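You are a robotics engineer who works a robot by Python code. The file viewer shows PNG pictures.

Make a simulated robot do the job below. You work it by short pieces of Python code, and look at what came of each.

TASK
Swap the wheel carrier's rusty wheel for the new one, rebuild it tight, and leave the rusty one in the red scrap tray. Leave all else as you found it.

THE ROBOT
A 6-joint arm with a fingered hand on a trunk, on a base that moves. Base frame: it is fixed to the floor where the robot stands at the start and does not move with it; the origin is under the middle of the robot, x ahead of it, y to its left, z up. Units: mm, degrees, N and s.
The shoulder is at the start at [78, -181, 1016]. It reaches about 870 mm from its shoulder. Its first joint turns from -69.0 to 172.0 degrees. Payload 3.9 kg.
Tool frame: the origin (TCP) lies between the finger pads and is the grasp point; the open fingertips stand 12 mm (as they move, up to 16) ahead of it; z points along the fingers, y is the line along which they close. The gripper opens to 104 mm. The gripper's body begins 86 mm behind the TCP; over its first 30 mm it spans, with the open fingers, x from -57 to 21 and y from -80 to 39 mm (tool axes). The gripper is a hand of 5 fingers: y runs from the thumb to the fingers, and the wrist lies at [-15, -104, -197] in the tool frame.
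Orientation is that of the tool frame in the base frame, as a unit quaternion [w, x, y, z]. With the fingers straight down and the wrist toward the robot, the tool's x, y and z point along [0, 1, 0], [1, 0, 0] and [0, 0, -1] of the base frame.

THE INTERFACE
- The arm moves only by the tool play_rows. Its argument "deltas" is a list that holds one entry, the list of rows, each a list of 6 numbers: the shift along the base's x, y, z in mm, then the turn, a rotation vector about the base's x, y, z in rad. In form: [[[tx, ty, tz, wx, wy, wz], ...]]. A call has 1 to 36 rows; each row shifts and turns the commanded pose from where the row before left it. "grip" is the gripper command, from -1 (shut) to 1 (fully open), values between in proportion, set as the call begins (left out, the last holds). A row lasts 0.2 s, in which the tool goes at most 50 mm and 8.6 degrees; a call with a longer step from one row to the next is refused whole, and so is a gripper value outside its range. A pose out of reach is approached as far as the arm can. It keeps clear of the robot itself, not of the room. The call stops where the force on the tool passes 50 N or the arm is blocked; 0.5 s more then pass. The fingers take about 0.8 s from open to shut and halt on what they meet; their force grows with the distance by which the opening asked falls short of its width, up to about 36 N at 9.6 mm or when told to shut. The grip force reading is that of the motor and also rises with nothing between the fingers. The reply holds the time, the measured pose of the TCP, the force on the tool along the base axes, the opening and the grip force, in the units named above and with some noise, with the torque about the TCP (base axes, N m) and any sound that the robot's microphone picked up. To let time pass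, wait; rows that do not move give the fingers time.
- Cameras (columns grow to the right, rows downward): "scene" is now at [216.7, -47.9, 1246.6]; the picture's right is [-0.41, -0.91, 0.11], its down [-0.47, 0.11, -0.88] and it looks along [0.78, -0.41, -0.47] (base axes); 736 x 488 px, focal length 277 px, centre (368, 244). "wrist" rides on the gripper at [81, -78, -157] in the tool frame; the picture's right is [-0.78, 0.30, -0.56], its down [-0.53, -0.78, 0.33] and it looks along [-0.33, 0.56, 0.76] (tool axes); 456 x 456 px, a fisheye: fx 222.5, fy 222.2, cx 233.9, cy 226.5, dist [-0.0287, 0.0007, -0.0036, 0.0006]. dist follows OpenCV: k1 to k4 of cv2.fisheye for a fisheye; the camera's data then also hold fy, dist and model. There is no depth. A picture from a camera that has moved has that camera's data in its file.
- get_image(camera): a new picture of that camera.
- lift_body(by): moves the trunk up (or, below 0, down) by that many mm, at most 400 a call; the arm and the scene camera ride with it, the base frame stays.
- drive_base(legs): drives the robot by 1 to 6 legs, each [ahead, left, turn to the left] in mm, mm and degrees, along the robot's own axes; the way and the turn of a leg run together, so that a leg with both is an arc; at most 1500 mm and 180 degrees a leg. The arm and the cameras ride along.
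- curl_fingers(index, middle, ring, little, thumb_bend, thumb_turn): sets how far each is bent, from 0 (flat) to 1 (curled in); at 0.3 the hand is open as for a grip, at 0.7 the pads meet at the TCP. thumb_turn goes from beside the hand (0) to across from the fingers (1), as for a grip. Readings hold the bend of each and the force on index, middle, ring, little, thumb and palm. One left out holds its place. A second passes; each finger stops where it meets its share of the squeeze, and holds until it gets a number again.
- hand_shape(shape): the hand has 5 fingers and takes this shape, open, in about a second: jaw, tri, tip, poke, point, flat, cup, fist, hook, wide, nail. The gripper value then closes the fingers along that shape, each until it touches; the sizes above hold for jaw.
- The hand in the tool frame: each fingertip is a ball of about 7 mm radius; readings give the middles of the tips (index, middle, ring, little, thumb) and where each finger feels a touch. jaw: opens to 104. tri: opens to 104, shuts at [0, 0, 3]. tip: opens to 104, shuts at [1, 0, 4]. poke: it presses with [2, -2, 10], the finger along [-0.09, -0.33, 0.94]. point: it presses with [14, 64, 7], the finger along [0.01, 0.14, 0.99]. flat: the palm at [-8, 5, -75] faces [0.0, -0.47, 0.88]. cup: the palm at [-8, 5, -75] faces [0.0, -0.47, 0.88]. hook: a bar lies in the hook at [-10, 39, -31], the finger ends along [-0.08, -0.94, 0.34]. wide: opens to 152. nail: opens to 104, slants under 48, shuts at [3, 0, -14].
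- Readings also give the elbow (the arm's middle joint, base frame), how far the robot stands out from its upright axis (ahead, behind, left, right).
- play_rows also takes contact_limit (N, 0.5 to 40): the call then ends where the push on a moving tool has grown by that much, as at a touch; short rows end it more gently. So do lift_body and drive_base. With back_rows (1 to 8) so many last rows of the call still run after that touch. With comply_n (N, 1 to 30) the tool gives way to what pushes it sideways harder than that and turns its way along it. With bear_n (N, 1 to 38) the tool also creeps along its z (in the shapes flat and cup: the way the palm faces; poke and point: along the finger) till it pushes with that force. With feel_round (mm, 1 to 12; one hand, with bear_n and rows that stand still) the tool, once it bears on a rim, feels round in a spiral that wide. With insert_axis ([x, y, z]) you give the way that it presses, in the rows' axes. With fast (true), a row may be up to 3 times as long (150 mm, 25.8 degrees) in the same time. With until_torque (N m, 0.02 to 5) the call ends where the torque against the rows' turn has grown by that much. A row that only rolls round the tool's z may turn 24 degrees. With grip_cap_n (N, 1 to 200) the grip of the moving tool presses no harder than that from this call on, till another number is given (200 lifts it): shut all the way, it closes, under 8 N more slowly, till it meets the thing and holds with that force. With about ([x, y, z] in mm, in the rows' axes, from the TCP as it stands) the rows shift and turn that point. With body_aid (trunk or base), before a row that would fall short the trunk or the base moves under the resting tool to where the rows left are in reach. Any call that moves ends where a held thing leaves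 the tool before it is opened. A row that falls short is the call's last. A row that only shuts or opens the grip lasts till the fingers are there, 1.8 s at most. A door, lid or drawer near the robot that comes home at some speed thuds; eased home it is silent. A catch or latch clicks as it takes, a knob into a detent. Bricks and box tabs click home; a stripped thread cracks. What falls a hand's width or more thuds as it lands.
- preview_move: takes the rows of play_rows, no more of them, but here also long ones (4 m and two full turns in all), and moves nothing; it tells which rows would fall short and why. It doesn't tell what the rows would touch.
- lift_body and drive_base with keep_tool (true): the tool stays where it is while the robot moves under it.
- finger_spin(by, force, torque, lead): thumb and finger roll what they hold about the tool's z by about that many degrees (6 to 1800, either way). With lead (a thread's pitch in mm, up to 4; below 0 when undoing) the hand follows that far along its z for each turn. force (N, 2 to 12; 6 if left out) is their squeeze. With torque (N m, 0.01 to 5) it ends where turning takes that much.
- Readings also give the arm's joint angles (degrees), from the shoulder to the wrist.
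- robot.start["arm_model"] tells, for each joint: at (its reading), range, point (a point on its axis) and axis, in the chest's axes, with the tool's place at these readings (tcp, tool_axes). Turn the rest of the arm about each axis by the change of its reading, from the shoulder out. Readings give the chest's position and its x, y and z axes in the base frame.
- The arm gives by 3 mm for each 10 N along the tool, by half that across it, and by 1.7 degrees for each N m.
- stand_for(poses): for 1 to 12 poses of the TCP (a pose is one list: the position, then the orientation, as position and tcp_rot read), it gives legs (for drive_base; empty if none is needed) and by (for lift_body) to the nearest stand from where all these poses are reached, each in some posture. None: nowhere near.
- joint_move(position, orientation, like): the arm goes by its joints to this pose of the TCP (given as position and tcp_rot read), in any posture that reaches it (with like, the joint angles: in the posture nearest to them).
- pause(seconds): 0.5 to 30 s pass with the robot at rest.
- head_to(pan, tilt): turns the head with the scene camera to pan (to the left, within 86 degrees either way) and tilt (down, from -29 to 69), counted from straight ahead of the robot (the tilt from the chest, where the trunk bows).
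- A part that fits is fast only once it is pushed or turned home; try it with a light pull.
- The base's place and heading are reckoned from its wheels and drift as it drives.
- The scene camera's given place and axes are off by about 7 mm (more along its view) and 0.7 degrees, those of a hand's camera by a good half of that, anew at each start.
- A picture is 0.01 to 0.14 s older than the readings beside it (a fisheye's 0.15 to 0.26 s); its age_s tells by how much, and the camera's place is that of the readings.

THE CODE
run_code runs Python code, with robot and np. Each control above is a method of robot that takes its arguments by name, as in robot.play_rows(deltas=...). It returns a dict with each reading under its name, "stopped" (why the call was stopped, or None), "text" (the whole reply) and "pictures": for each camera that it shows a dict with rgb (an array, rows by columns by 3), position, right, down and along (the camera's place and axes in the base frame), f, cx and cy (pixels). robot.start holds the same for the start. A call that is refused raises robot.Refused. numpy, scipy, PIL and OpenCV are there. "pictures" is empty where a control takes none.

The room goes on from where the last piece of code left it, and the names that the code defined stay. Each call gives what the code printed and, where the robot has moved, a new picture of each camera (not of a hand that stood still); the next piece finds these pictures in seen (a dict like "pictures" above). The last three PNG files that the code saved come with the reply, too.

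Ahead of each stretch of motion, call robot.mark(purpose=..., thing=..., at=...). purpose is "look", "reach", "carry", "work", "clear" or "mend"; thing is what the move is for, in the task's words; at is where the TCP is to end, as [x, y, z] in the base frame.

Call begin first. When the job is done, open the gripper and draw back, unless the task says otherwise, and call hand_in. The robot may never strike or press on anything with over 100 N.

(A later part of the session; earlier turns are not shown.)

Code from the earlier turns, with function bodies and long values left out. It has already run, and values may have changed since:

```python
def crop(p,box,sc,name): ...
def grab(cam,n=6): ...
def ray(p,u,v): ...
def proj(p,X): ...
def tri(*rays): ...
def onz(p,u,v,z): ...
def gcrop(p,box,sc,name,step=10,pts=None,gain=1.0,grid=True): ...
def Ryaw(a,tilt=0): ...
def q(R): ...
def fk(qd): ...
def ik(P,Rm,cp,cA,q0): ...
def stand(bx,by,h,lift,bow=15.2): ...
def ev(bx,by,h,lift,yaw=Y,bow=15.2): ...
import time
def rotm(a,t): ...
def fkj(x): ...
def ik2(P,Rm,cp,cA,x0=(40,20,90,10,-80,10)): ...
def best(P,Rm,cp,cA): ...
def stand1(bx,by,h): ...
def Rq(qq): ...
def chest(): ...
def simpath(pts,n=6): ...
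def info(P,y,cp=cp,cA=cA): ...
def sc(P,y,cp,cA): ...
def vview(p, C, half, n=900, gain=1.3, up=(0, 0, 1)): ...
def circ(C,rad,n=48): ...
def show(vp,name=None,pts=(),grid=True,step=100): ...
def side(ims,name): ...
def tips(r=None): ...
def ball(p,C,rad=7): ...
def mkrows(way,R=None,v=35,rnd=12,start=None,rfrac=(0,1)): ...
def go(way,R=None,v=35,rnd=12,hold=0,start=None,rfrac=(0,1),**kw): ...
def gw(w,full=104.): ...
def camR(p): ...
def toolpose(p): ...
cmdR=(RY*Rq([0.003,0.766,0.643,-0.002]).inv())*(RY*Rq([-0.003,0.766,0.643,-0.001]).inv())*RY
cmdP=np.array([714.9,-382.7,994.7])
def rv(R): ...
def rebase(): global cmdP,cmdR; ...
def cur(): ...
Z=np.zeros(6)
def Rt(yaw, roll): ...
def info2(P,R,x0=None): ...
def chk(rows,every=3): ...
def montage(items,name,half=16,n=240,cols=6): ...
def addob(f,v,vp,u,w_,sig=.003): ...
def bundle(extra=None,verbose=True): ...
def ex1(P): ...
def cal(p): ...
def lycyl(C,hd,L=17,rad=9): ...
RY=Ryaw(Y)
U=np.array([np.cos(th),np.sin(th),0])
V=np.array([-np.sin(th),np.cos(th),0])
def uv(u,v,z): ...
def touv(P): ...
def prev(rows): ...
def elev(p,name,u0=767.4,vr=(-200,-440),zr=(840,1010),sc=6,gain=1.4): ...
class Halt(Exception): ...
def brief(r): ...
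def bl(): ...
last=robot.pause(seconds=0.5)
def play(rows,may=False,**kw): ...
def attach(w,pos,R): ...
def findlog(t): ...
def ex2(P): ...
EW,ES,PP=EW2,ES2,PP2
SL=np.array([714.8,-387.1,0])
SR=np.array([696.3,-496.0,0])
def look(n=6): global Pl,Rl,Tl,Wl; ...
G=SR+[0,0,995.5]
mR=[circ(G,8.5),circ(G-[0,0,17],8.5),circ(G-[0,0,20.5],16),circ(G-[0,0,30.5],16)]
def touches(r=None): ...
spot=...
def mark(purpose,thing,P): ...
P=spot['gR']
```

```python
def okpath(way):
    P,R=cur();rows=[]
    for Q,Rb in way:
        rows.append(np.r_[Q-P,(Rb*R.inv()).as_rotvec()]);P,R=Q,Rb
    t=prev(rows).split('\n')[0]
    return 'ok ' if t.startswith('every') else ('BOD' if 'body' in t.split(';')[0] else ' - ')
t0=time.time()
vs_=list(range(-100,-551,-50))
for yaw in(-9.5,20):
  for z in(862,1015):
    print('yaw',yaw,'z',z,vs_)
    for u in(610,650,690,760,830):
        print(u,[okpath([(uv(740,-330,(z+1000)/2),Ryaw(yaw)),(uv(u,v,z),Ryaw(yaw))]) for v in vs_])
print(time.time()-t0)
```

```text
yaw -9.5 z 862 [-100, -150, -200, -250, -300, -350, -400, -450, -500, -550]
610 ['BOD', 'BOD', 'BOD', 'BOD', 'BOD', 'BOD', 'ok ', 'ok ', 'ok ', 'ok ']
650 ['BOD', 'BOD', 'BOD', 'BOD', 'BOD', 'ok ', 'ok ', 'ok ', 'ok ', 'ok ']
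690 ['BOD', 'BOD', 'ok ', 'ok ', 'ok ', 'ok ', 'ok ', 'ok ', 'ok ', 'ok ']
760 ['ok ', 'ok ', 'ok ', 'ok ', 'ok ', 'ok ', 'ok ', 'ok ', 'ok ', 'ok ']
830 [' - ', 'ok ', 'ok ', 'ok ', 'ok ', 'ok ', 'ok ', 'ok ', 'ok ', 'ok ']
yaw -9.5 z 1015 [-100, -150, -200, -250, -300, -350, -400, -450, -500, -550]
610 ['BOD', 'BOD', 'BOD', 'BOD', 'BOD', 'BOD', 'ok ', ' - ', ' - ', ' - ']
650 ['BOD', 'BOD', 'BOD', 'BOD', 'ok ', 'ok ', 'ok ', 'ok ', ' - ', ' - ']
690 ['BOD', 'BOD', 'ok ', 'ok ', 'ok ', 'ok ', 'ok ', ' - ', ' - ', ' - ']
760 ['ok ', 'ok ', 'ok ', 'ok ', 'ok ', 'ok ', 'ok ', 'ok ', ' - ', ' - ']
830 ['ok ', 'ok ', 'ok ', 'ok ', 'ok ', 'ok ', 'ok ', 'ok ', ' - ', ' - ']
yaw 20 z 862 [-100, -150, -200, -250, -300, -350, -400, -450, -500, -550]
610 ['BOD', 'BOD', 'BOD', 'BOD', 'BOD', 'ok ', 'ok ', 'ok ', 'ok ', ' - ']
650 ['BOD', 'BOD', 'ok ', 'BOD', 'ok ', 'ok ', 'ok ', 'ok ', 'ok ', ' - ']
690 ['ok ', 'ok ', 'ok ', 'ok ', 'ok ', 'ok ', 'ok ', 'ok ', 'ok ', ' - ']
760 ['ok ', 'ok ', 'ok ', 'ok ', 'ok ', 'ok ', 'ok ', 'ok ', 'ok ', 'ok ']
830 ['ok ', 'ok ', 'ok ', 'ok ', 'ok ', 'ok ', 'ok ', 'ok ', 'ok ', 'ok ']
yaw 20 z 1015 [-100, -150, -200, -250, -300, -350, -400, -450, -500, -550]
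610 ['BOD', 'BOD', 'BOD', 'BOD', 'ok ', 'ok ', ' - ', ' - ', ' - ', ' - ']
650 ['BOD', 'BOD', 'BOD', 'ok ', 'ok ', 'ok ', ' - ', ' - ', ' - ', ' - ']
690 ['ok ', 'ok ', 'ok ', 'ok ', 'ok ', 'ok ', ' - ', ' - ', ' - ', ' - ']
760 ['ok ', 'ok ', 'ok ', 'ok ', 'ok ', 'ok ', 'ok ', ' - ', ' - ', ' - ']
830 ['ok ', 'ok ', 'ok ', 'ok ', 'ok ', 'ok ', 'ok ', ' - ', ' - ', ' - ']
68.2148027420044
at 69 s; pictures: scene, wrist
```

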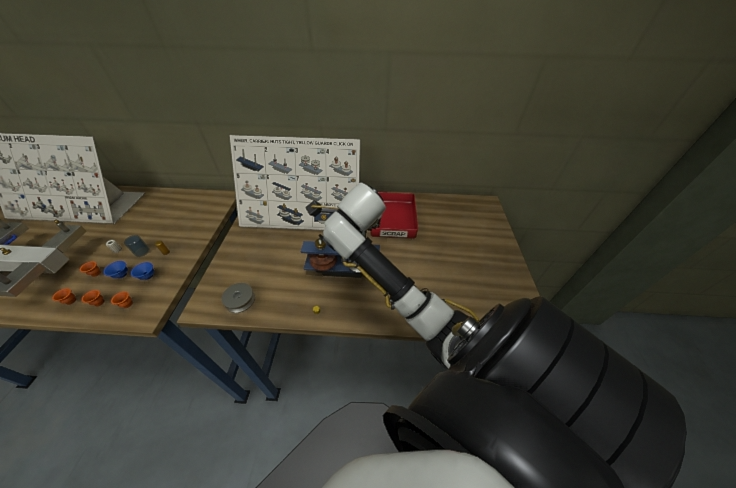

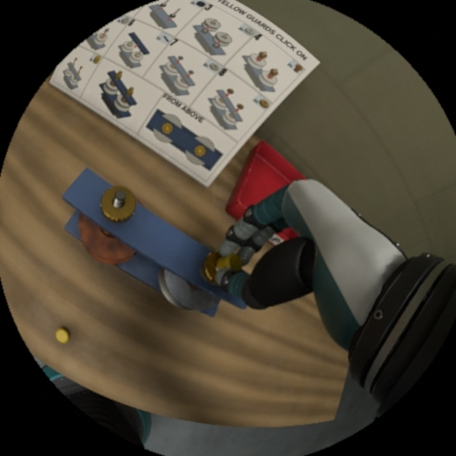

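```python
for nm,P,z in[('new',PP['new'],868),('gL',PP['gL'],862)]:
    for yaw in(35,50,65,80,95):
        Q=np.array([P[0],P[1],z])
        print(nm,yaw,okpath([(uv(720,-250,1020),Ryaw(yaw)),(Q+[0,0,70],Ryaw(yaw)),(Q,Ryaw(yaw))]),info2(Q,Ryaw(yaw))[:3])
for (u,v) in[(985,-475),(1020,-475)]:
    for yaw in(-30,-10,10):
        print('tray',u,v,yaw,okpath([(uv(800,-300,1030),Ryaw(yaw)),(uv(u,v,950),Ryaw(yaw)),(uv(u,v,872),Ryaw(yaw))]),info2(uv(u,v,872),Ryaw(yaw))[:3])
for way in([cmdP+[0,0,25],uv(690,-420,1010),uv(680,-500,930),uv(680,-500,875)],[cmdP+[0,0,25],uv(830,-440,1005),uv(830,-505,940),uv(830,-505,875)]):
    rows=mkrows(way,RY,v=35,rnd=25);chk(rows,0);print(prev(rows).split('\n')[0][:100])
```

```text
new 35 BOD (array([ 28., -16.,  64., -21., -57.,  12.]), 7, 108)
new 50 BOD (array([ 29., -13.,  67.,  -7., -59.,  -8.]), 10, 116)
new 65 ok  (array([ 31., -10.,  66.,   7., -63., -26.]), 13, 113)
new 80 ok  (array([ 35.,  -7.,  62.,  18., -68., -42.]), 16, 99)
new 95 ok  (array([ 40.,  -4.,  54.,  27., -73., -58.]), 19, 77)
gL 35 BOD (array([ -4.,   0., 110.,  -2., -69.,   3.]), 23, 122)
gL 50 ok  (array([ -4.,   6., 111.,  13., -70., -10.]), 29, 118)
gL 65 ok  (array([ -2.,  12., 110.,  27., -73., -23.]), 34, 115)
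gL 80 ok  (array([  1.,  17., 107.,  39., -77., -36.]), 37, 115)
gL 95 ok  (array([  5.,  19., 103.,  49., -83., -50.]), 32, 120)
tray 985 -475 -30 ok  (array([ 48.,  30.,  17., -11., -44.,  55.]), 15, 13)
tray 985 -475 -10 ok  (array([ 40.,  34.,  31.,  10., -43.,  27.]), 29, 35)
tray 985 -475 10 ok  (array([ 43.,  38.,  27.,  32., -41.,  -8.]), 25, 20)
tray 1020 -475 -30  -  (array([ 46.,  30.,  24.,  -5., -48.,  49.]), -50, 26)
tray 1020 -475 -10  -  (array([ 46.,  33.,  23.,  10., -40.,  21.]), -50, 18)
tray 1020 -475 10  -  (array([ 46.,  36.,  24.,  31., -42., -11.]), -50, 14)
rows 12 margin -50 sv 4 end [-34.  43. 119.  -2. -68.  78.]
would fall short: row 8 (row 8: the arm can't take that pose from this posture; short by 11.0 mm and
rows 12 margin 17 sv 51 end [-11.  46.  93.  14. -60.  61.]
every row is in reach
at 69 s; pictures: scene, wrist
```

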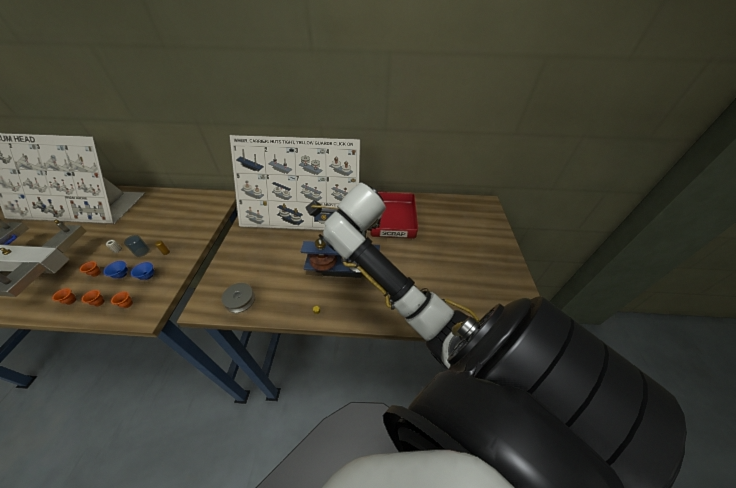

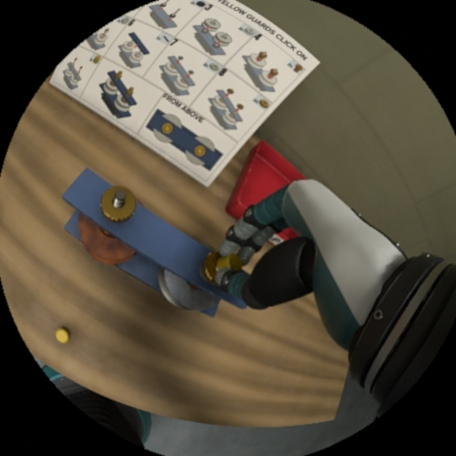

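```python
spot['gR']=uv(835,-505,0);P=spot['gR'];mark('carry','right yellow guard',P+[0,0,864])
go([cmdP+[0,0,25],uv(830,-440,1008),uv(835,-505,940),P+[0,0,874]],RY,v=32,rnd=25)
play([[0,0,-2,0,0,0]]*9,contact_limit=1.5,may=True);print(last['fingertips'])
look(4);show(vview(Wl,Pl,45),'a.png',bl())
```

```text
t 72.3 pos [739.3, -636.2, 873.7] rot [ 0.   0.  -9.2] F [0.1, -0.2, 0.0] T [0.01, 0.02, 0.01] w 10.1 gf 6.8 ff [2.8, 5.2, 0.0, 0.0, 6.8, 0.0]
   | touch: [[5.3, 6.4, 3.8], [-6.5, 5.7, 3.9], -, -, [-1.4, -9.0, 2.8]]
   cmd [ 740.2 -635.9  874. ] [-0.  -0.  -9.5]
t 74.4 pos [740.5, -637.3, 861.4] rot [ 0.  -0.2 -9.2] F [0.4, 0.4, 0.8] T [0.01, 0.01, 0.02] w 10.3 gf 7.3 ff [2.8, 5.5, 0.1, 0.0, 6.9, 0.1]
   | touch: [[4.7, 6.3, 3.7], [-6.5, 6.4, 3.6], -, -, [-1.7, -9.2, 2.3]]
   | stopped in row 8: the force on the tool changed by as much as was asked; the commanded pose now lies on the row's line, as far along as the tool got
   cmd [ 740.5 -637.3  861.4] [ 0.   -0.16 -9.17]
[[8.3, 8.5, 4.4], [-8.2, 11.3, 3.6], [-24.6, -3.4, -65.9], [-36.4, -6.6, -70.9], [1.0, -14.9, 3.2]]
at 74 s; pictures: scene, wrist, a.png
```

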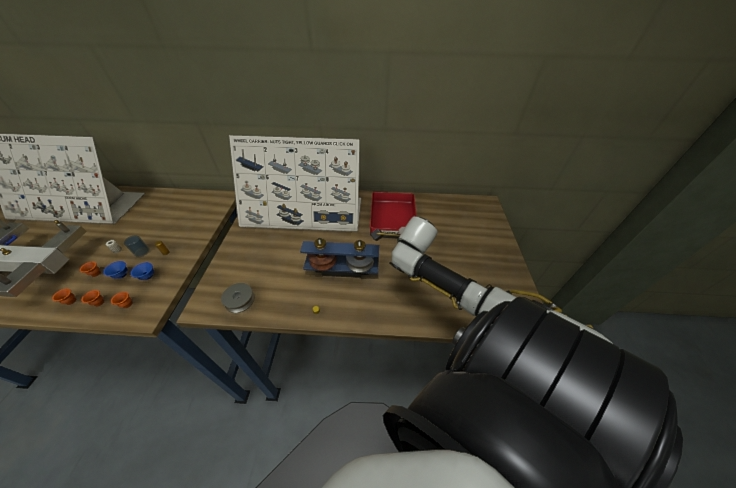

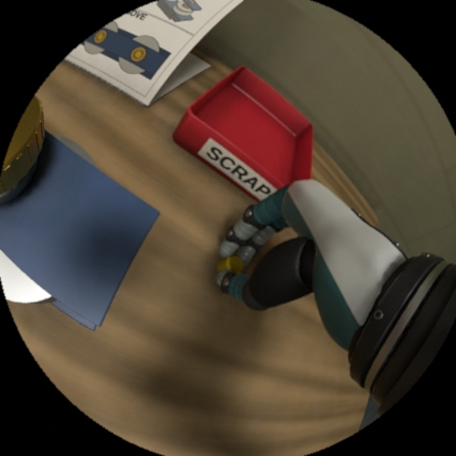

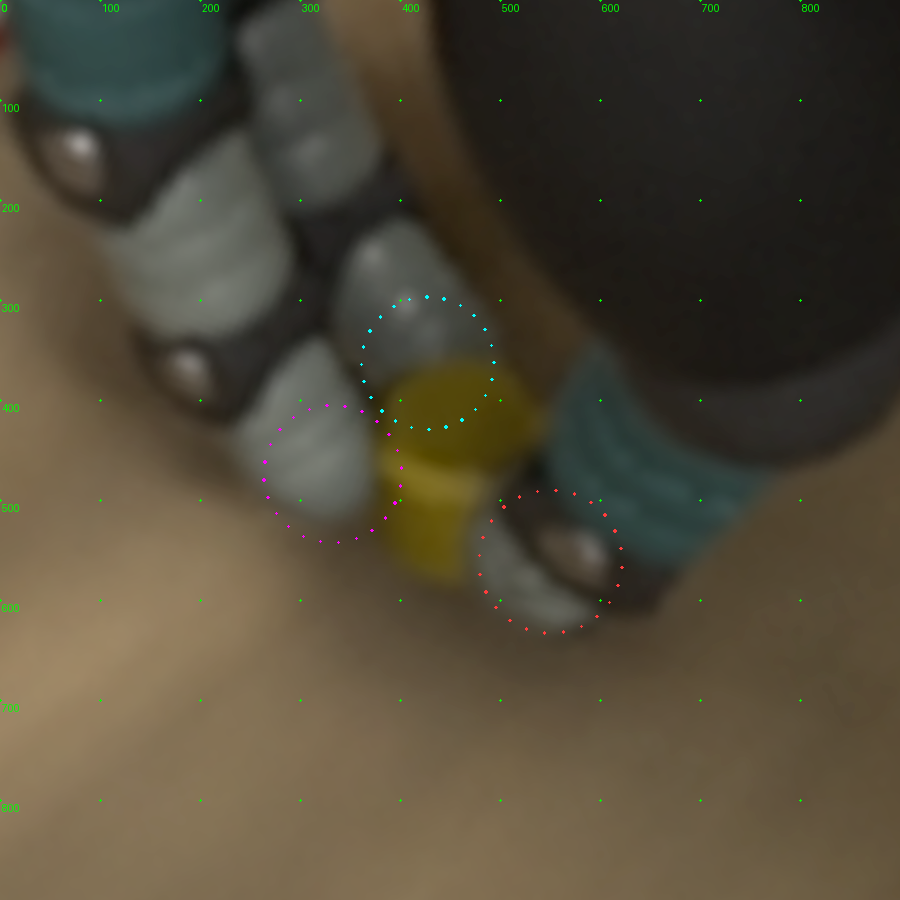

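```python
park={'gR':(np.array(last['position']),cmdR)}
mark('clear','right yellow guard',cmdP+[0,0,60])
play([[0,0,.6,0,0,0]]*3,grip=gw(36),may=True)
mark('reach','right nut',SR+[0,0,975])
go([uv(835,-505,940),uv(830,-440,1012),SR+[0,0,1018]],RY,v=35,rnd=25)
last=robot.hand_shape(shape='tip');brief(last)
go(SR+[0,0,1003],RY,v=8,grip=gw(50),hold=4);print(last['fingertips'])
look()
def nutm(S,z=975.5): return [circ(S+[0,0,z],16),circ(S+[0,0,z-10],16),circ(S+[0,0,990.5],4.5)]
side([show(vview(Wl,SR+[0,0,980],50),None,nutm(SR)+bl()),show(vview(cal(grab('scene')),spot['gR']+[0,0,860],100))],'a.png')
```

```text
t 76.1 pos [740.3, -636.3, 864.1] rot [ 0.  -0.2 -9.2] F [-1.0, 0.3, 0.1] T [0.0, 0.02, 0.0] w 38.0 gf 0.0 ff [0.0, 0.1, 0.1, 0.1, 0.0, 0.0]
   cmd [ 740.5 -637.3  863.2] [ 0.   -0.16 -9.17]
t 78.9 pos [695.6, -494.7, 1018.6] rot [ 0.1 -0.1 -9.7] F [-0.2, 0.1, -0.3] T [0.0, -0.01, 0.01] w 38.0 gf 0.0 ff [0.0, 0.0, 0.0, 0.1, 0.1, 0.0]
   cmd [ 696.3 -496.  1018. ] [-0.  -0.  -9.5]
t 79.8 pos [695.6, -494.9, 1018.4] rot [ 0.1  0.1 -9.8] F [0.0, -0.6, -0.2] T [0.01, 0.02, -0.01] w 99.1 gf 0.0 ff [0.0, 0.1, 0.0, 0.1, 0.0, 0.0]
t 81.4 pos [695.8, -496.1, 1003.7] rot [ 0.1  0.1 -9.8] F [-0.2, 0.6, 1.1] T [0.01, 0.0, 0.01] w 48.9 gf 0.1 ff [0.1, 0.0, 0.0, 0.0, 0.0, 0.1]
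   | mean force: [0.09, 0.25, 0.13]
   cmd [ 696.3 -496.  1003. ] [ 0.   0.  -9.5]
[[-0.8, 30.3, 3.5], [-8.5, -3.9, -47.3], [-24.8, -7.5, -55.6], [-36.3, -8.3, -61.9], [0.3, -32.8, 3.2]]
at 81 s; pictures: scene, wrist, a.png
```

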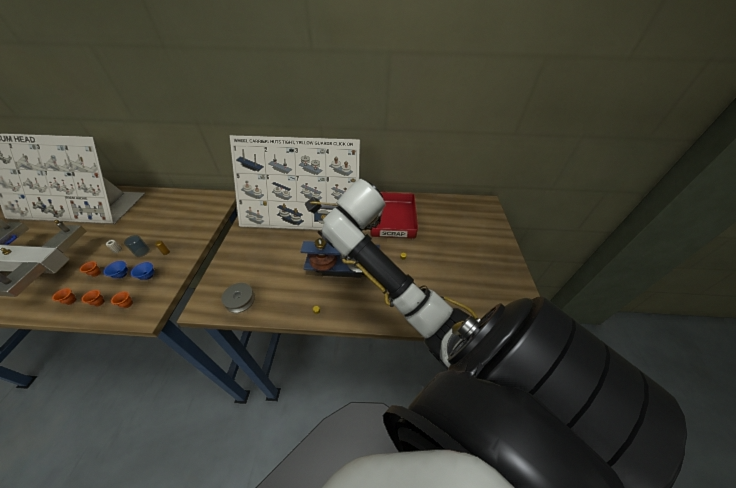

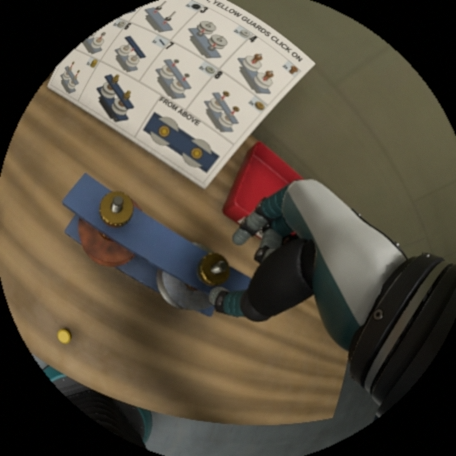

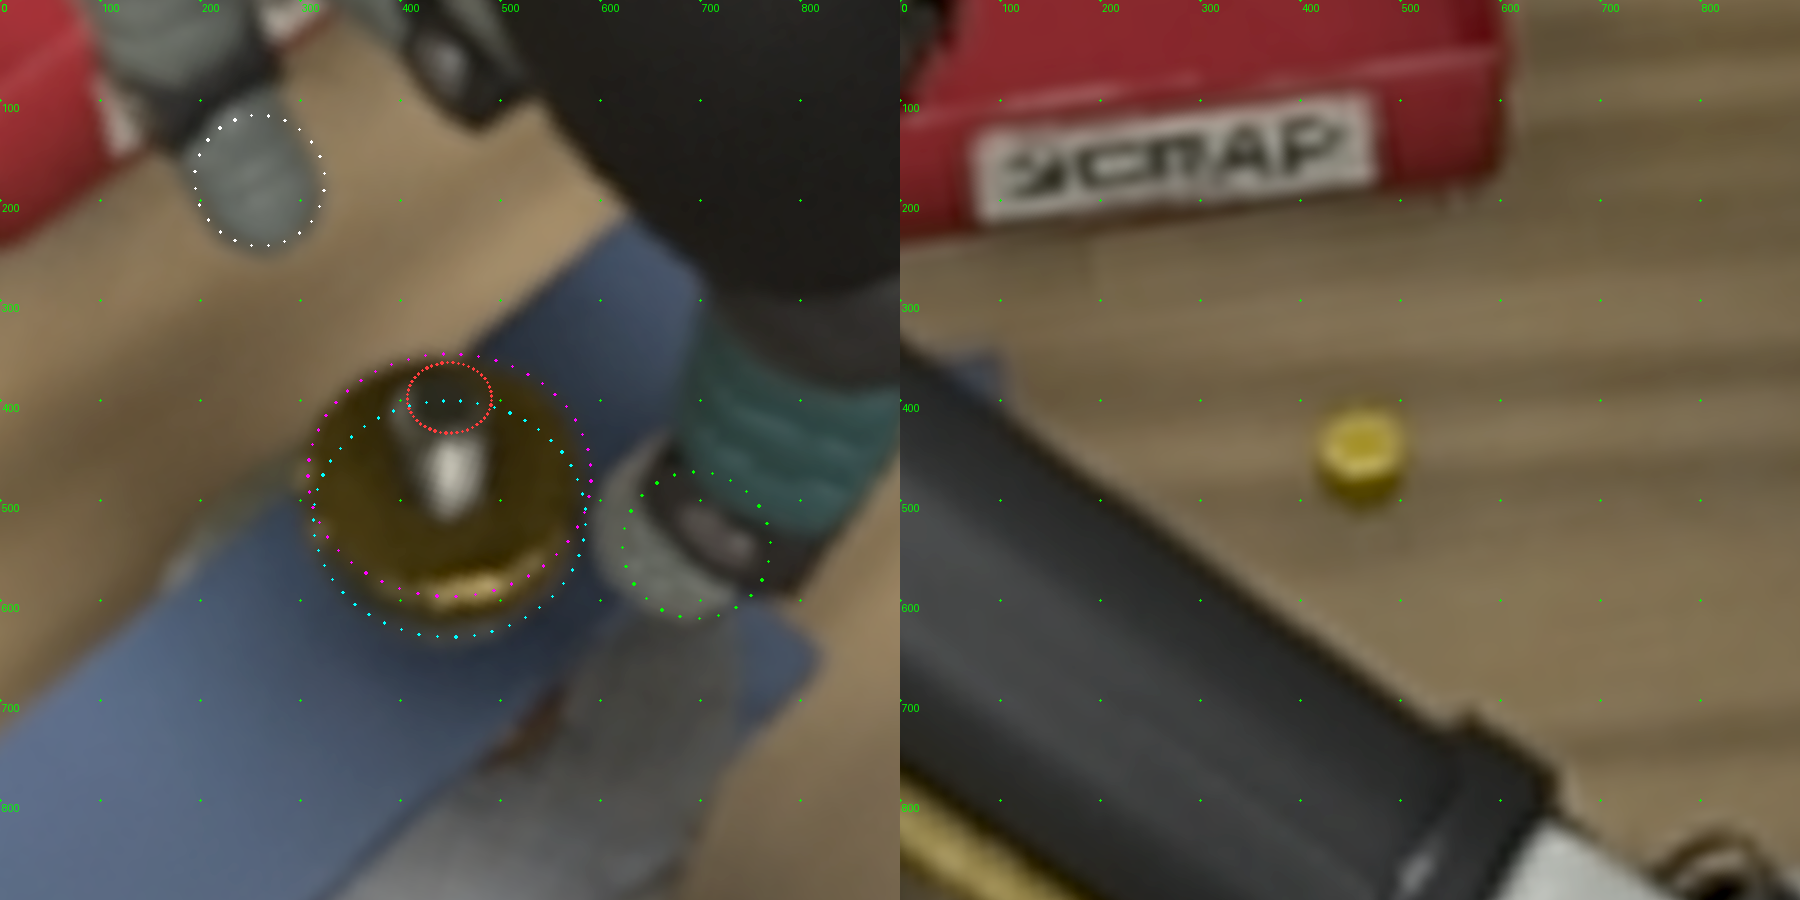

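```python
SR=np.array([696.8,-495.5,0])
go(SR+[0,0,973.5],RY,v=10,hold=1,contact_limit=4)
play([Z]*3,grip=-1,grip_cap_n=12);print(last['fingertips'])
look(4);show(vview(Wl,SR+[0,0,975],45),'a.png',nutm(SR)+bl())
```

```text
t 83.1 pos [697.5, -494.4, 972.9] rot [ 0.1  0.1 -9.8] F [0.2, -0.2, 0.3] T [0.02, 0.0, -0.07] w 48.9 gf 0.0 ff [0.0, 0.0, 0.0, 0.1, 0.1, 0.0]
   cmd [ 696.8 -495.5  973.5] [ 0.  -0.  -9.5]
t 85.2 pos [697.5, -493.8, 974.6] rot [ 0.  -0.2 -9.7] F [-0.2, 1.5, 0.3] T [0.01, -0.01, 0.0] w 26.5 gf 5.4 ff [6.1, 0.1, 0.0, 0.0, 5.6, 0.1]
   | mean force: [0.33, 0.61, 0.11]
   | touch: [[-1.8, 14.8, 3.4], -, -, -, [-1.7, -16.8, 2.9]]
   cmd [ 696.8 -495.5  973.5] [ 0.  -0.  -9.5]
[[0.4, 20.1, 3.6], [-9.2, -3.1, -55.9], [-25.2, -7.3, -62.4], [-35.8, -6.9, -67.6], [0.1, -22.3, 2.9]]
at 85 s; pictures: scene, wrist, a.png
```

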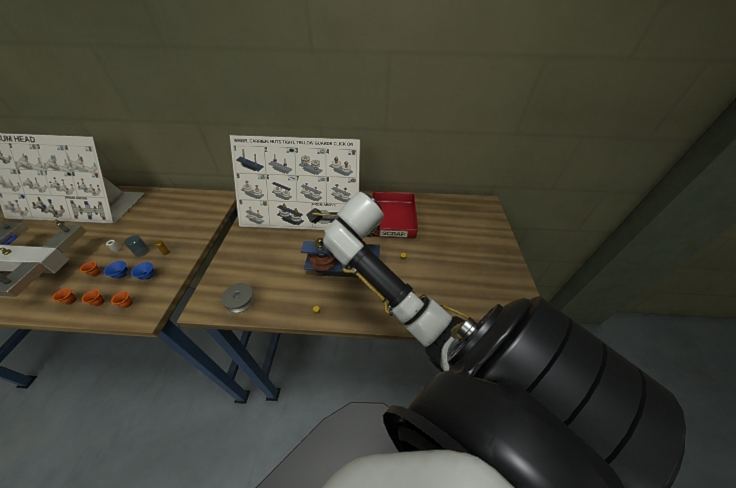

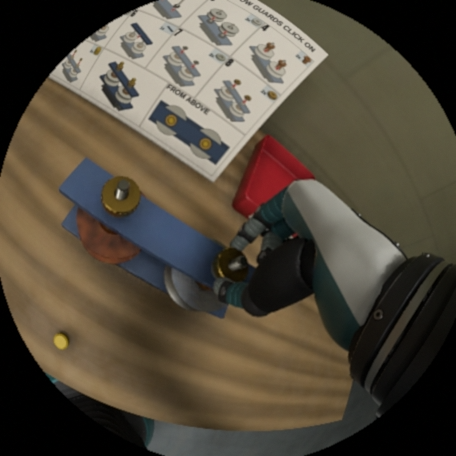

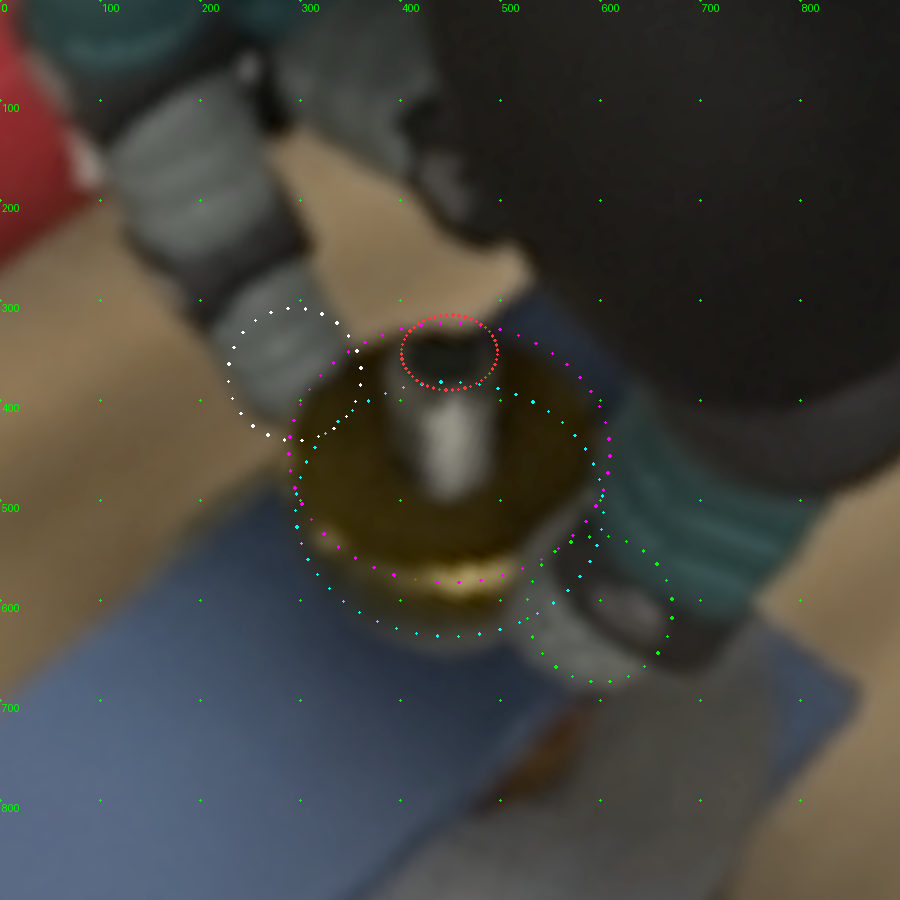

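```python
mark('work','right nut',SR+[0,0,974])
play([np.r_[-0.9*V-0.3*U,0,0,0]]*2,grip=gw(36))
play([Z]*5,grip=-1,grip_cap_n=16);print(last['fingertips'])
for i in range(5):
    play([[0,0,0,0,0,np.radians(3)],Z])
look(4);show(vview(Wl,SR+[0,0,975],45),'a.png',nutm(SR)+bl())
```

```text
t 86.7 pos [696.6, -497.6, 972.3] rot [ 0.1 -0.1 -9.7] F [-0.3, 0.4, 0.2] T [0.01, -0.01, 0.01] w 36.0 gf 0.1 ff [0.0, 0.0, 0.0, 0.1, 0.0, 0.0]
   cmd [ 695.9 -497.2  973.5] [ 0.  -0.  -9.5]
t 88.7 pos [695.9, -497.9, 974.2] rot [ 0.1 -0.1 -9.8] F [0.1, -2.0, 0.1] T [-0.03, -0.02, 0.0] w 26.5 gf 16.2 ff [14.9, 0.0, 0.0, 0.0, 13.8, 0.0]
   | mean force: [0.26, -1.66, 0.05]
   | touch: [[1.5, 16.6, 4.4], -, -, -, [1.6, -16.2, 3.7]]
   cmd [ 695.9 -497.2  973.5] [ 0.  -0.  -9.5]
[[0.8, 18.7, 4.5], [-8.2, -2.5, -57.9], [-25.0, -6.4, -65.5], [-36.3, -7.0, -69.9], [-0.2, -21.1, 2.8]]
t 89.2 pos [695.7, -498.3, 974.3] rot [-0.1  0.1 -7. ] F [0.8, -2.5, -0.2] T [-0.01, -0.04, -0.07] w 26.8 gf 15.9 ff [15.8, 0.0, 0.0, 0.0, 13.3, 0.0]
   | touch: [[2.3, 15.6, 4.9], -, -, -, [3.2, -15.7, 1.6]]
   cmd [ 695.9 -497.2  973.5] [ 0.  -0.  -6.5]
t 89.8 pos [696.0, -498.2, 974.4] rot [-0.3  0.  -3.9] F [2.2, -4.7, 0.0] T [-0.01, -0.01, -0.07] w 26.9 gf 15.7 ff [15.6, 0.0, 0.1, 0.0, 13.2, 0.0]
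   | touch: [[2.8, 15.3, 3.7], -, -, -, [3.7, -15.8, 1.9]]
   cmd [ 695.9 -497.2  973.5] [ 0.  -0.  -3.5]
t 90.3 pos [696.1, -498.4, 974.4] rot [-0.5  0.  -1. ] F [1.5, -3.2, -0.1] T [-0.02, -0.02, -0.01] w 26.9 gf 16.1 ff [15.5, 0.0, 0.0, 0.0, 13.1, 0.0]
   | touch: [[2.4, 16.5, 3.3], -, -, -, [3.5, -16.3, 2.3]]
   cmd [ 695.9 -497.2  973.5] [ 0.  -0.  -0.5]
t 91.0 pos [696.1, -498.1, 974.4] rot [-0.2  0.2  1.9] F [2.6, -5.2, -1.3] T [-0.02, -0.02, -0.05] w 27.1 gf 15.6 ff [16.4, 0.0, 0.0, 0.0, 13.6, 0.0]
   | touch: [[2.6, 16.2, 4.7], -, -, -, [2.0, -16.4, 1.5]]
   cmd [ 695.9 -497.2  973.5] [ 0.  -0.   2.5]
t 91.6 pos [696.1, -498.3, 974.5] rot [-0.1  0.1  5.2] F [2.8, -4.6, 0.0] T [0.0, -0.01, -0.05] w 27.1 gf 16.2 ff [16.7, 0.0, 0.0, 0.0, 12.8, 0.0]
   | touch: [[1.8, 15.3, 4.4], -, -, -, [2.9, -15.1, 1.6]]
   cmd [ 695.9 -497.2  973.5] [ 0.  -0.   5.5]
at 92 s; pictures: scene, wrist, a.png
```

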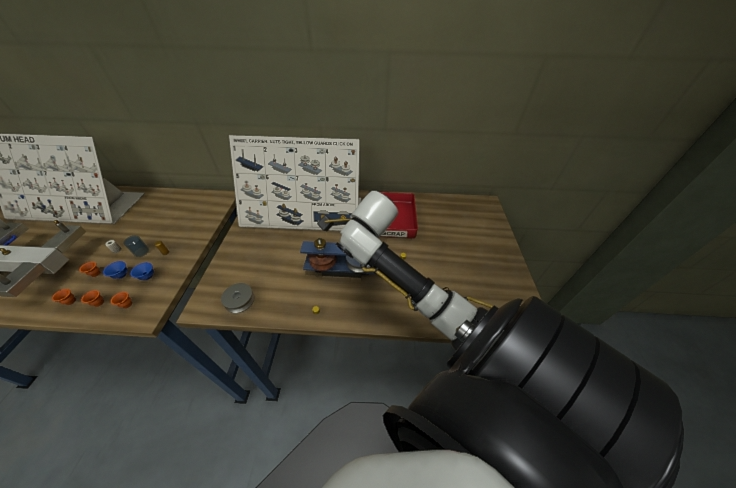

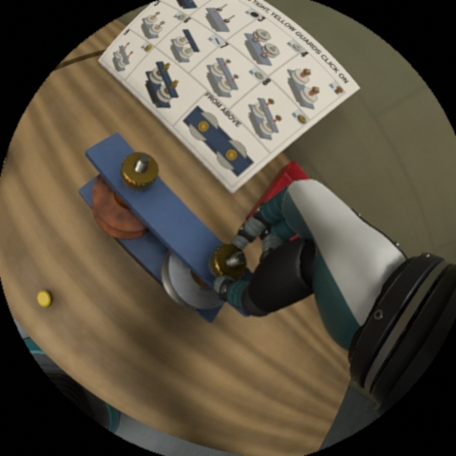

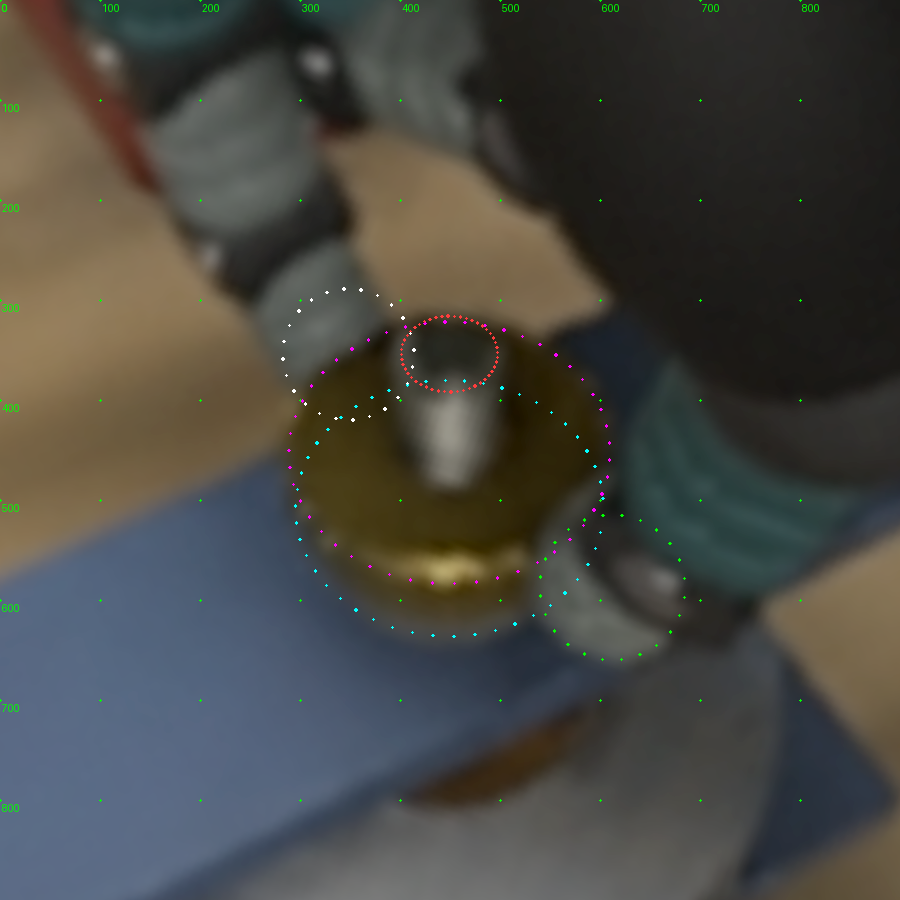

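```python
play([[0.2,0.7,0,0,0,0]]*2,grip=gw(36))
def spin(**kw):
    global last
    last=robot.finger_spin(**kw);brief(last);rebase();print(last['fingertips']);return last
spin(by=-720,lead=-1.5,force=6)
look(4);show(vview(Wl,SR+[0,0,975],45),'a.png',nutm(SR)+bl())
```

```text
t 93.3 pos [696.2, -496.0, 973.7] rot [-0.1  0.1  5.2] F [0.4, 0.0, -0.9] T [-0.01, -0.02, -0.01] w 36.2 gf 0.0 ff [0.0, 0.0, 0.0, 0.1, 0.0, 0.0]
   cmd [ 696.3 -495.8  973.5] [ 0.  -0.   5.5]
t 156.7 pos [696.3, -495.1, 977.2] rot [  0.4   0.6 105.4] F [-0.3, 0.0, 0.1] T [0.01, -0.01, -0.01] w 35.1 gf 0.0 ff [0.1, 0.0, 0.1, 0.1, 0.0, 0.0]
   | mean force: [-0.2, -0.46, -0.36]
   | fingers rolled: -460.0
   | strokes: 7
[[0.5, 27.2, 3.5], [-8.7, -4.5, -48.0], [-24.7, -6.8, -55.9], [-35.9, -7.8, -61.8], [0.1, -26.9, 3.2]]
at 157 s; pictures: scene, wrist, a.png
```

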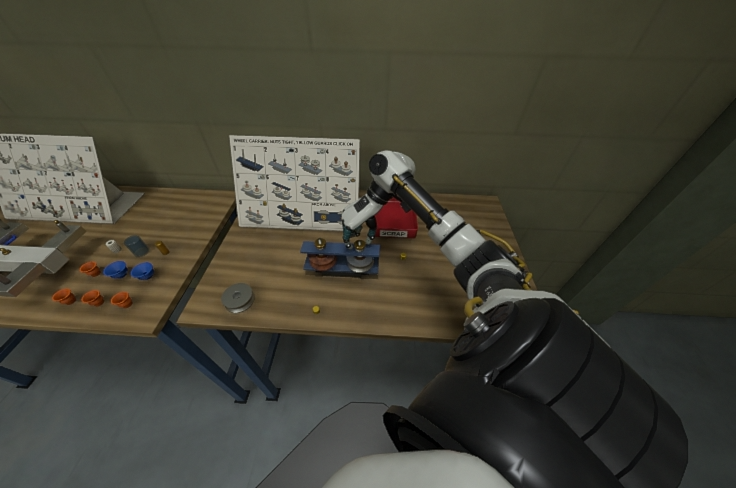

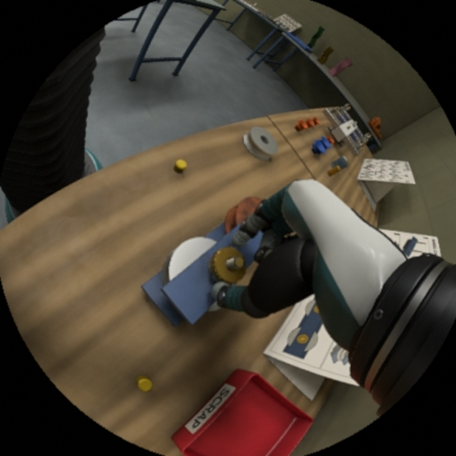

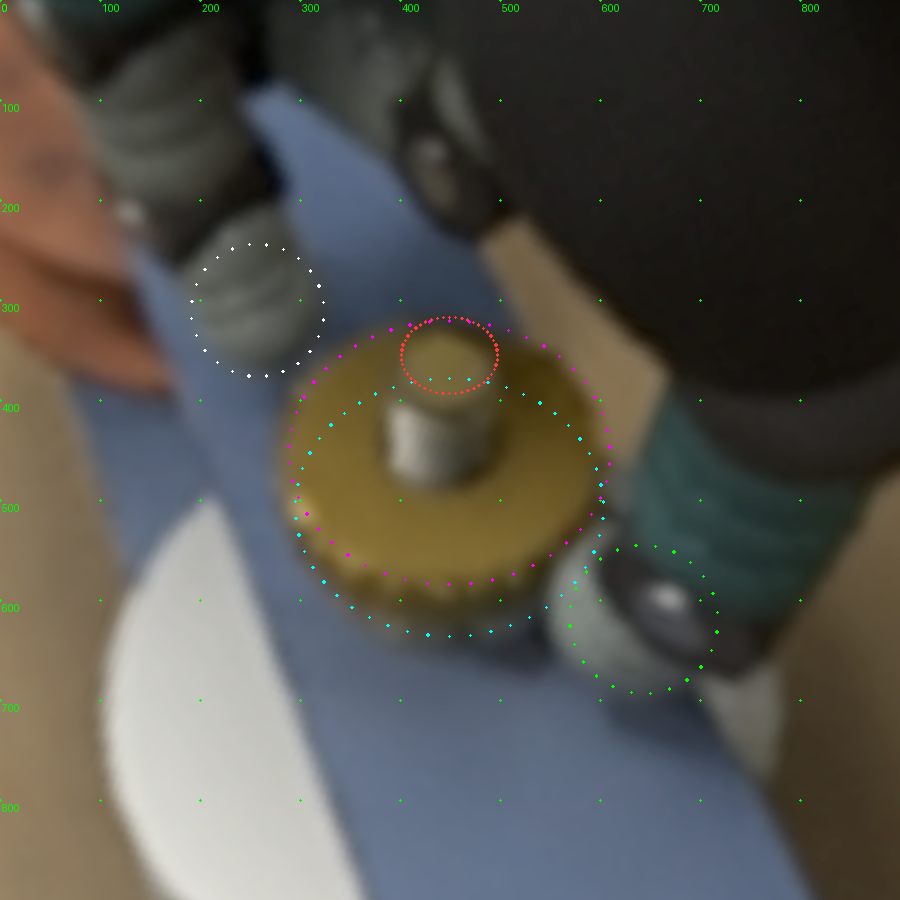

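```python
print(last['text'])
for S,nm in((SR,'R'),(SL,'L')):
    for z in(976,1003):
        print(nm,z,[(y,)+info2(S+[0,0,z],Ryaw(y))[1:3] for y in range(-75,151,15)])
look(10);Sl=cal(grab('scene',10))
def nutfit(S,zs,half=24):
    ims=[]
    for z in zs:
        ims.append(show(vview(Wl,S+[0,0,978],half,n=600),None,[circ(S+[0,0,z],16),circ(S+[0,0,z-10],16),circ(S+[0,0,990],5),circ(S+[0,0,z],5)]))
    side(ims,'a.png')
nutfit(SR,[975.5,977.5,979.5])
```

```text
time: 156.7
position: [696.3, -495.1, 977.2]
tcp_rot: [-0.005, -0.134, 0.991, -0.001]
contact_force: [-0.3, 0.0, 0.1]
mean force: [-0.2, -0.46, -0.36]
torque: [0.01, -0.01, -0.01]
grip_width: 35.1
grasp_force: 0.0
shape: tip
bend: [0.55, 0.93, 0.95, 0.96, 0.57, 1.0]
finger forces: [0.1, 0.0, 0.1, 0.1, 0.0, 0.0]
fingertips: [[0.5, 27.2, 3.5], [-8.7, -4.5, -48.0], [-24.7, -6.8, -55.9], [-35.9, -7.8, -61.8], [0.1, -26.9, 3.2]]
joint angles: [19.9, 48.2, 0.0, 87.0, 81.7, -93.0, -63.1]
elbow: [447.4, -704.0, 1138.1]
trunk travel left (down, up): [-438.0, 19.0]
robot x, y, heading: [94.1, -440.9, 38.0]
stands out: [508.0, 293.0, 284.0, 565.0]
chest position: [74.1, -461.0, 1334.8]
chest axes: [[0.7876, 0.6162, -0.0021], [-0.6162, 0.7876, 0.0039], [0.004, -0.0017, 1.0]]
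head pan, tilt: [-44.0, 47.0]
fingers rolled: -460.0
strokes: 7
R 976 [(-75, -3, 130), (-60, 3, 131), (-45, 9, 124), (-30, 15, 112), (-15, 21, 100), (0, 28, 87), (15, 30, 75), (30, 30, 66), (45, 32, 60), (60, 36, 61), (75, 42, 66), (90, 37, 73), (105, 23, 78), (120, 10, 76), (135, -1, 69), (150, -11, 59)]
R 1003 [(-75, -7, 131), (-60, -1, 129), (-45, 5, 119), (-30, 10, 106), (-15, 16, 91), (0, 24, 77), (15, 27, 65), (30, 27, 53), (45, 30, 46), (60, 34, 48), (75, 40, 57), (90, 36, 67), (105, 22, 75), (120, 9, 76), (135, -3, 71), (150, -13, 62)]
L 976 [(-75, 2, 104), (-60, 8, 120), (-45, 14, 133), (-30, 20, 141), (-15, 24, 139), (0, 28, 132), (15, 31, 125), (30, 33, 119), (45, 34, 115), (60, 34, 113), (75, 31, 109), (90, 24, 101), (105, 16, 89), (120, 8, 74), (135, 0, 55), (150, -3, 31)]
L 1003 [(-75, -1, 109), (-60, 5, 124), (-45, 11, 137), (-30, 16, 142), (-15, 20, 138), (0, 24, 128), (15, 26, 119), (30, 29, 112), (45, 30, 108), (60, 31, 107), (75, 28, 105), (90, 22, 100), (105, 14, 91), (120, 5, 77), (135, -3, 60), (150, -7, 40)]
at 157 s; pictures: a.png
```

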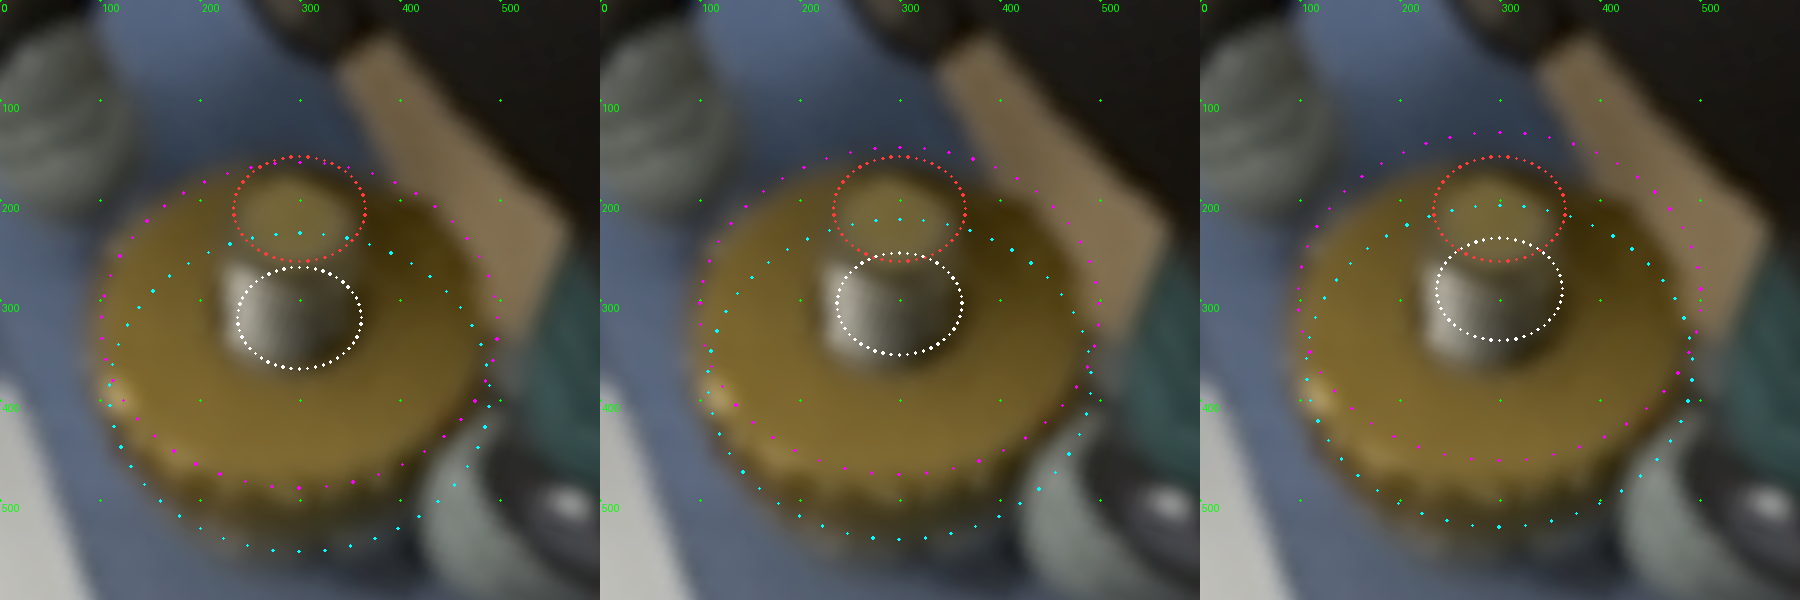

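```python
def yawof(R): return float(np.degrees(np.arctan2(R.as_matrix()[1,1],R.as_matrix()[0,1])))
def turn(yaw,P,hold=0,step=22,**kw):
    P0,Ra=cur();w=(Ryaw(yaw)*Ra.inv()).as_rotvec();n=int(np.ceil(np.degrees(np.linalg.norm(w))/step))+1
    wt=np.ones(n);wt[0]=wt[-1]=.5;wt/=wt.sum()
    # put any small tilt correction into the first, half-size row only if tiny
    rows=[np.r_[(np.array(P)-P0)*a,w*a] for a in wt]
    return play(rows+[Z]*hold,**kw)
def level():
    global cmdR
    return Ryaw(yawof(cmdR))
zR=975.5;turnedR=475
rows0=np.r_[SR+[0,0,zR]-cmdP,(level()*cmdR.inv()).as_rotvec()]
play([rows0],grip=gw(40))
def stroke_off(S,z,y0=-30,y1=110,pull=3):
    turn(y0,S+[0,0,z],grip=gw(40))
    play([Z]*2,grip=-1,grip_cap_n=7)
    r=turn(y1,S+[0,0,z+pull],hold=2,may=True)
    return r
r=stroke_off(SR,zR);turnedR+=140
```

```text
t 157.3 pos [696.7, -495.8, 976.0] rot [ -0.2   0.4 105.3] F [-0.3, -0.1, -1.0] T [0.0, -0.01, 0.01] w 37.0 gf 0.1 ff [0.0, 0.0, 0.0, 0.0, 0.1, 0.0]
   cmd [ 696.8 -495.5  975.5] [ -0.   -0.  105.4]
t 159.4 pos [696.7, -496.1, 975.8] rot [ -0.1   0.2 -30. ] F [0.2, -0.1, -1.1] T [-0.01, 0.01, 0.02] w 36.9 gf 0.0 ff [0.0, 0.1, 0.1, 0.0, 0.1, 0.0]
   cmd [ 696.8 -495.5  975.5] [  0.   0. -30.]
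t 160.9 pos [696.8, -495.3, 975.7] rot [ -0.1   0.4 -30. ] F [0.0, 0.6, 0.0] T [0.0, 0.01, 0.04] w 24.8 gf 7.0 ff [7.2, 0.1, 0.1, 0.0, 7.5, 0.1]
   | mean force: [-0.09, -0.1, -0.16]
   | touch: [[0.1, 15.3, 4.2], -, -, -, [-1.1, -15.0, 3.1]]
   cmd [ 696.8 -495.5  975.5] [  0.   0. -30.]
t 163.5 pos [696.1, -495.4, 977.6] rot [ -0.2  -0.2 110. ] F [-2.1, -1.6, -1.1] T [-0.01, 0.03, -0.02] w 23.1 gf 6.9 ff [6.4, 0.1, 0.0, 0.1, 7.6, 0.0]
   | mean force: [-2.38, -2.16, -0.49]
   | touch: [[1.7, 14.1, 4.0], -, -, -, [0.0, -16.4, 3.3]]
   cmd [ 696.8 -495.5  978.5] [  0.  -0. 110.]
at 163 s; pictures: scene, wrist
```

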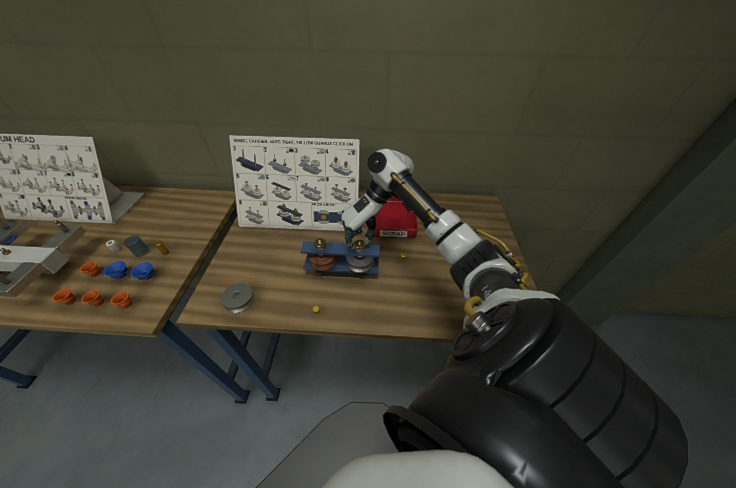

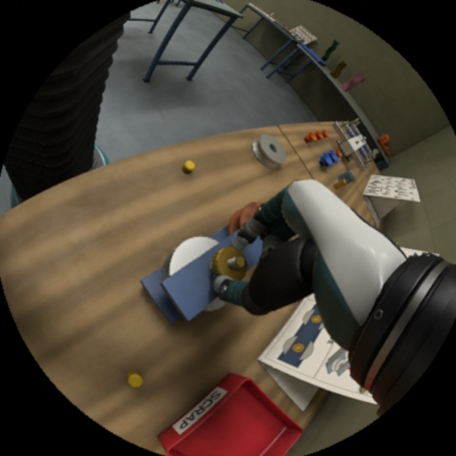

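```python
play([[0,0,1.5,0,0,0]]*2+[Z]*3,may=True);print(last['fingertips'])
look(6);nutfit(SR,[977,980,983])
```

```text
t 164.5 pos [696.0, -494.7, 980.4] rot [ -0.2  -0.2 110. ] F [-2.3, -0.7, -6.4] T [0.01, 0.01, -0.02] w 22.1 gf 6.8 ff [6.1, 0.1, 0.0, 0.0, 7.1, 0.0]
   | mean force: [-1.79, -1.7, -6.0]
   | touch: [[1.3, 13.4, 4.2], -, -, -, [0.2, -15.8, 4.4]]
   cmd [ 696.8 -495.5  981.5] [  0.  -0. 110.]
[[1.0, 18.5, 3.8], [-7.8, -3.1, -57.4], [-25.2, -5.1, -65.9], [-36.5, -5.4, -70.8], [0.6, -21.1, 4.1]]
at 165 s; pictures: scene, wrist, a.png
```

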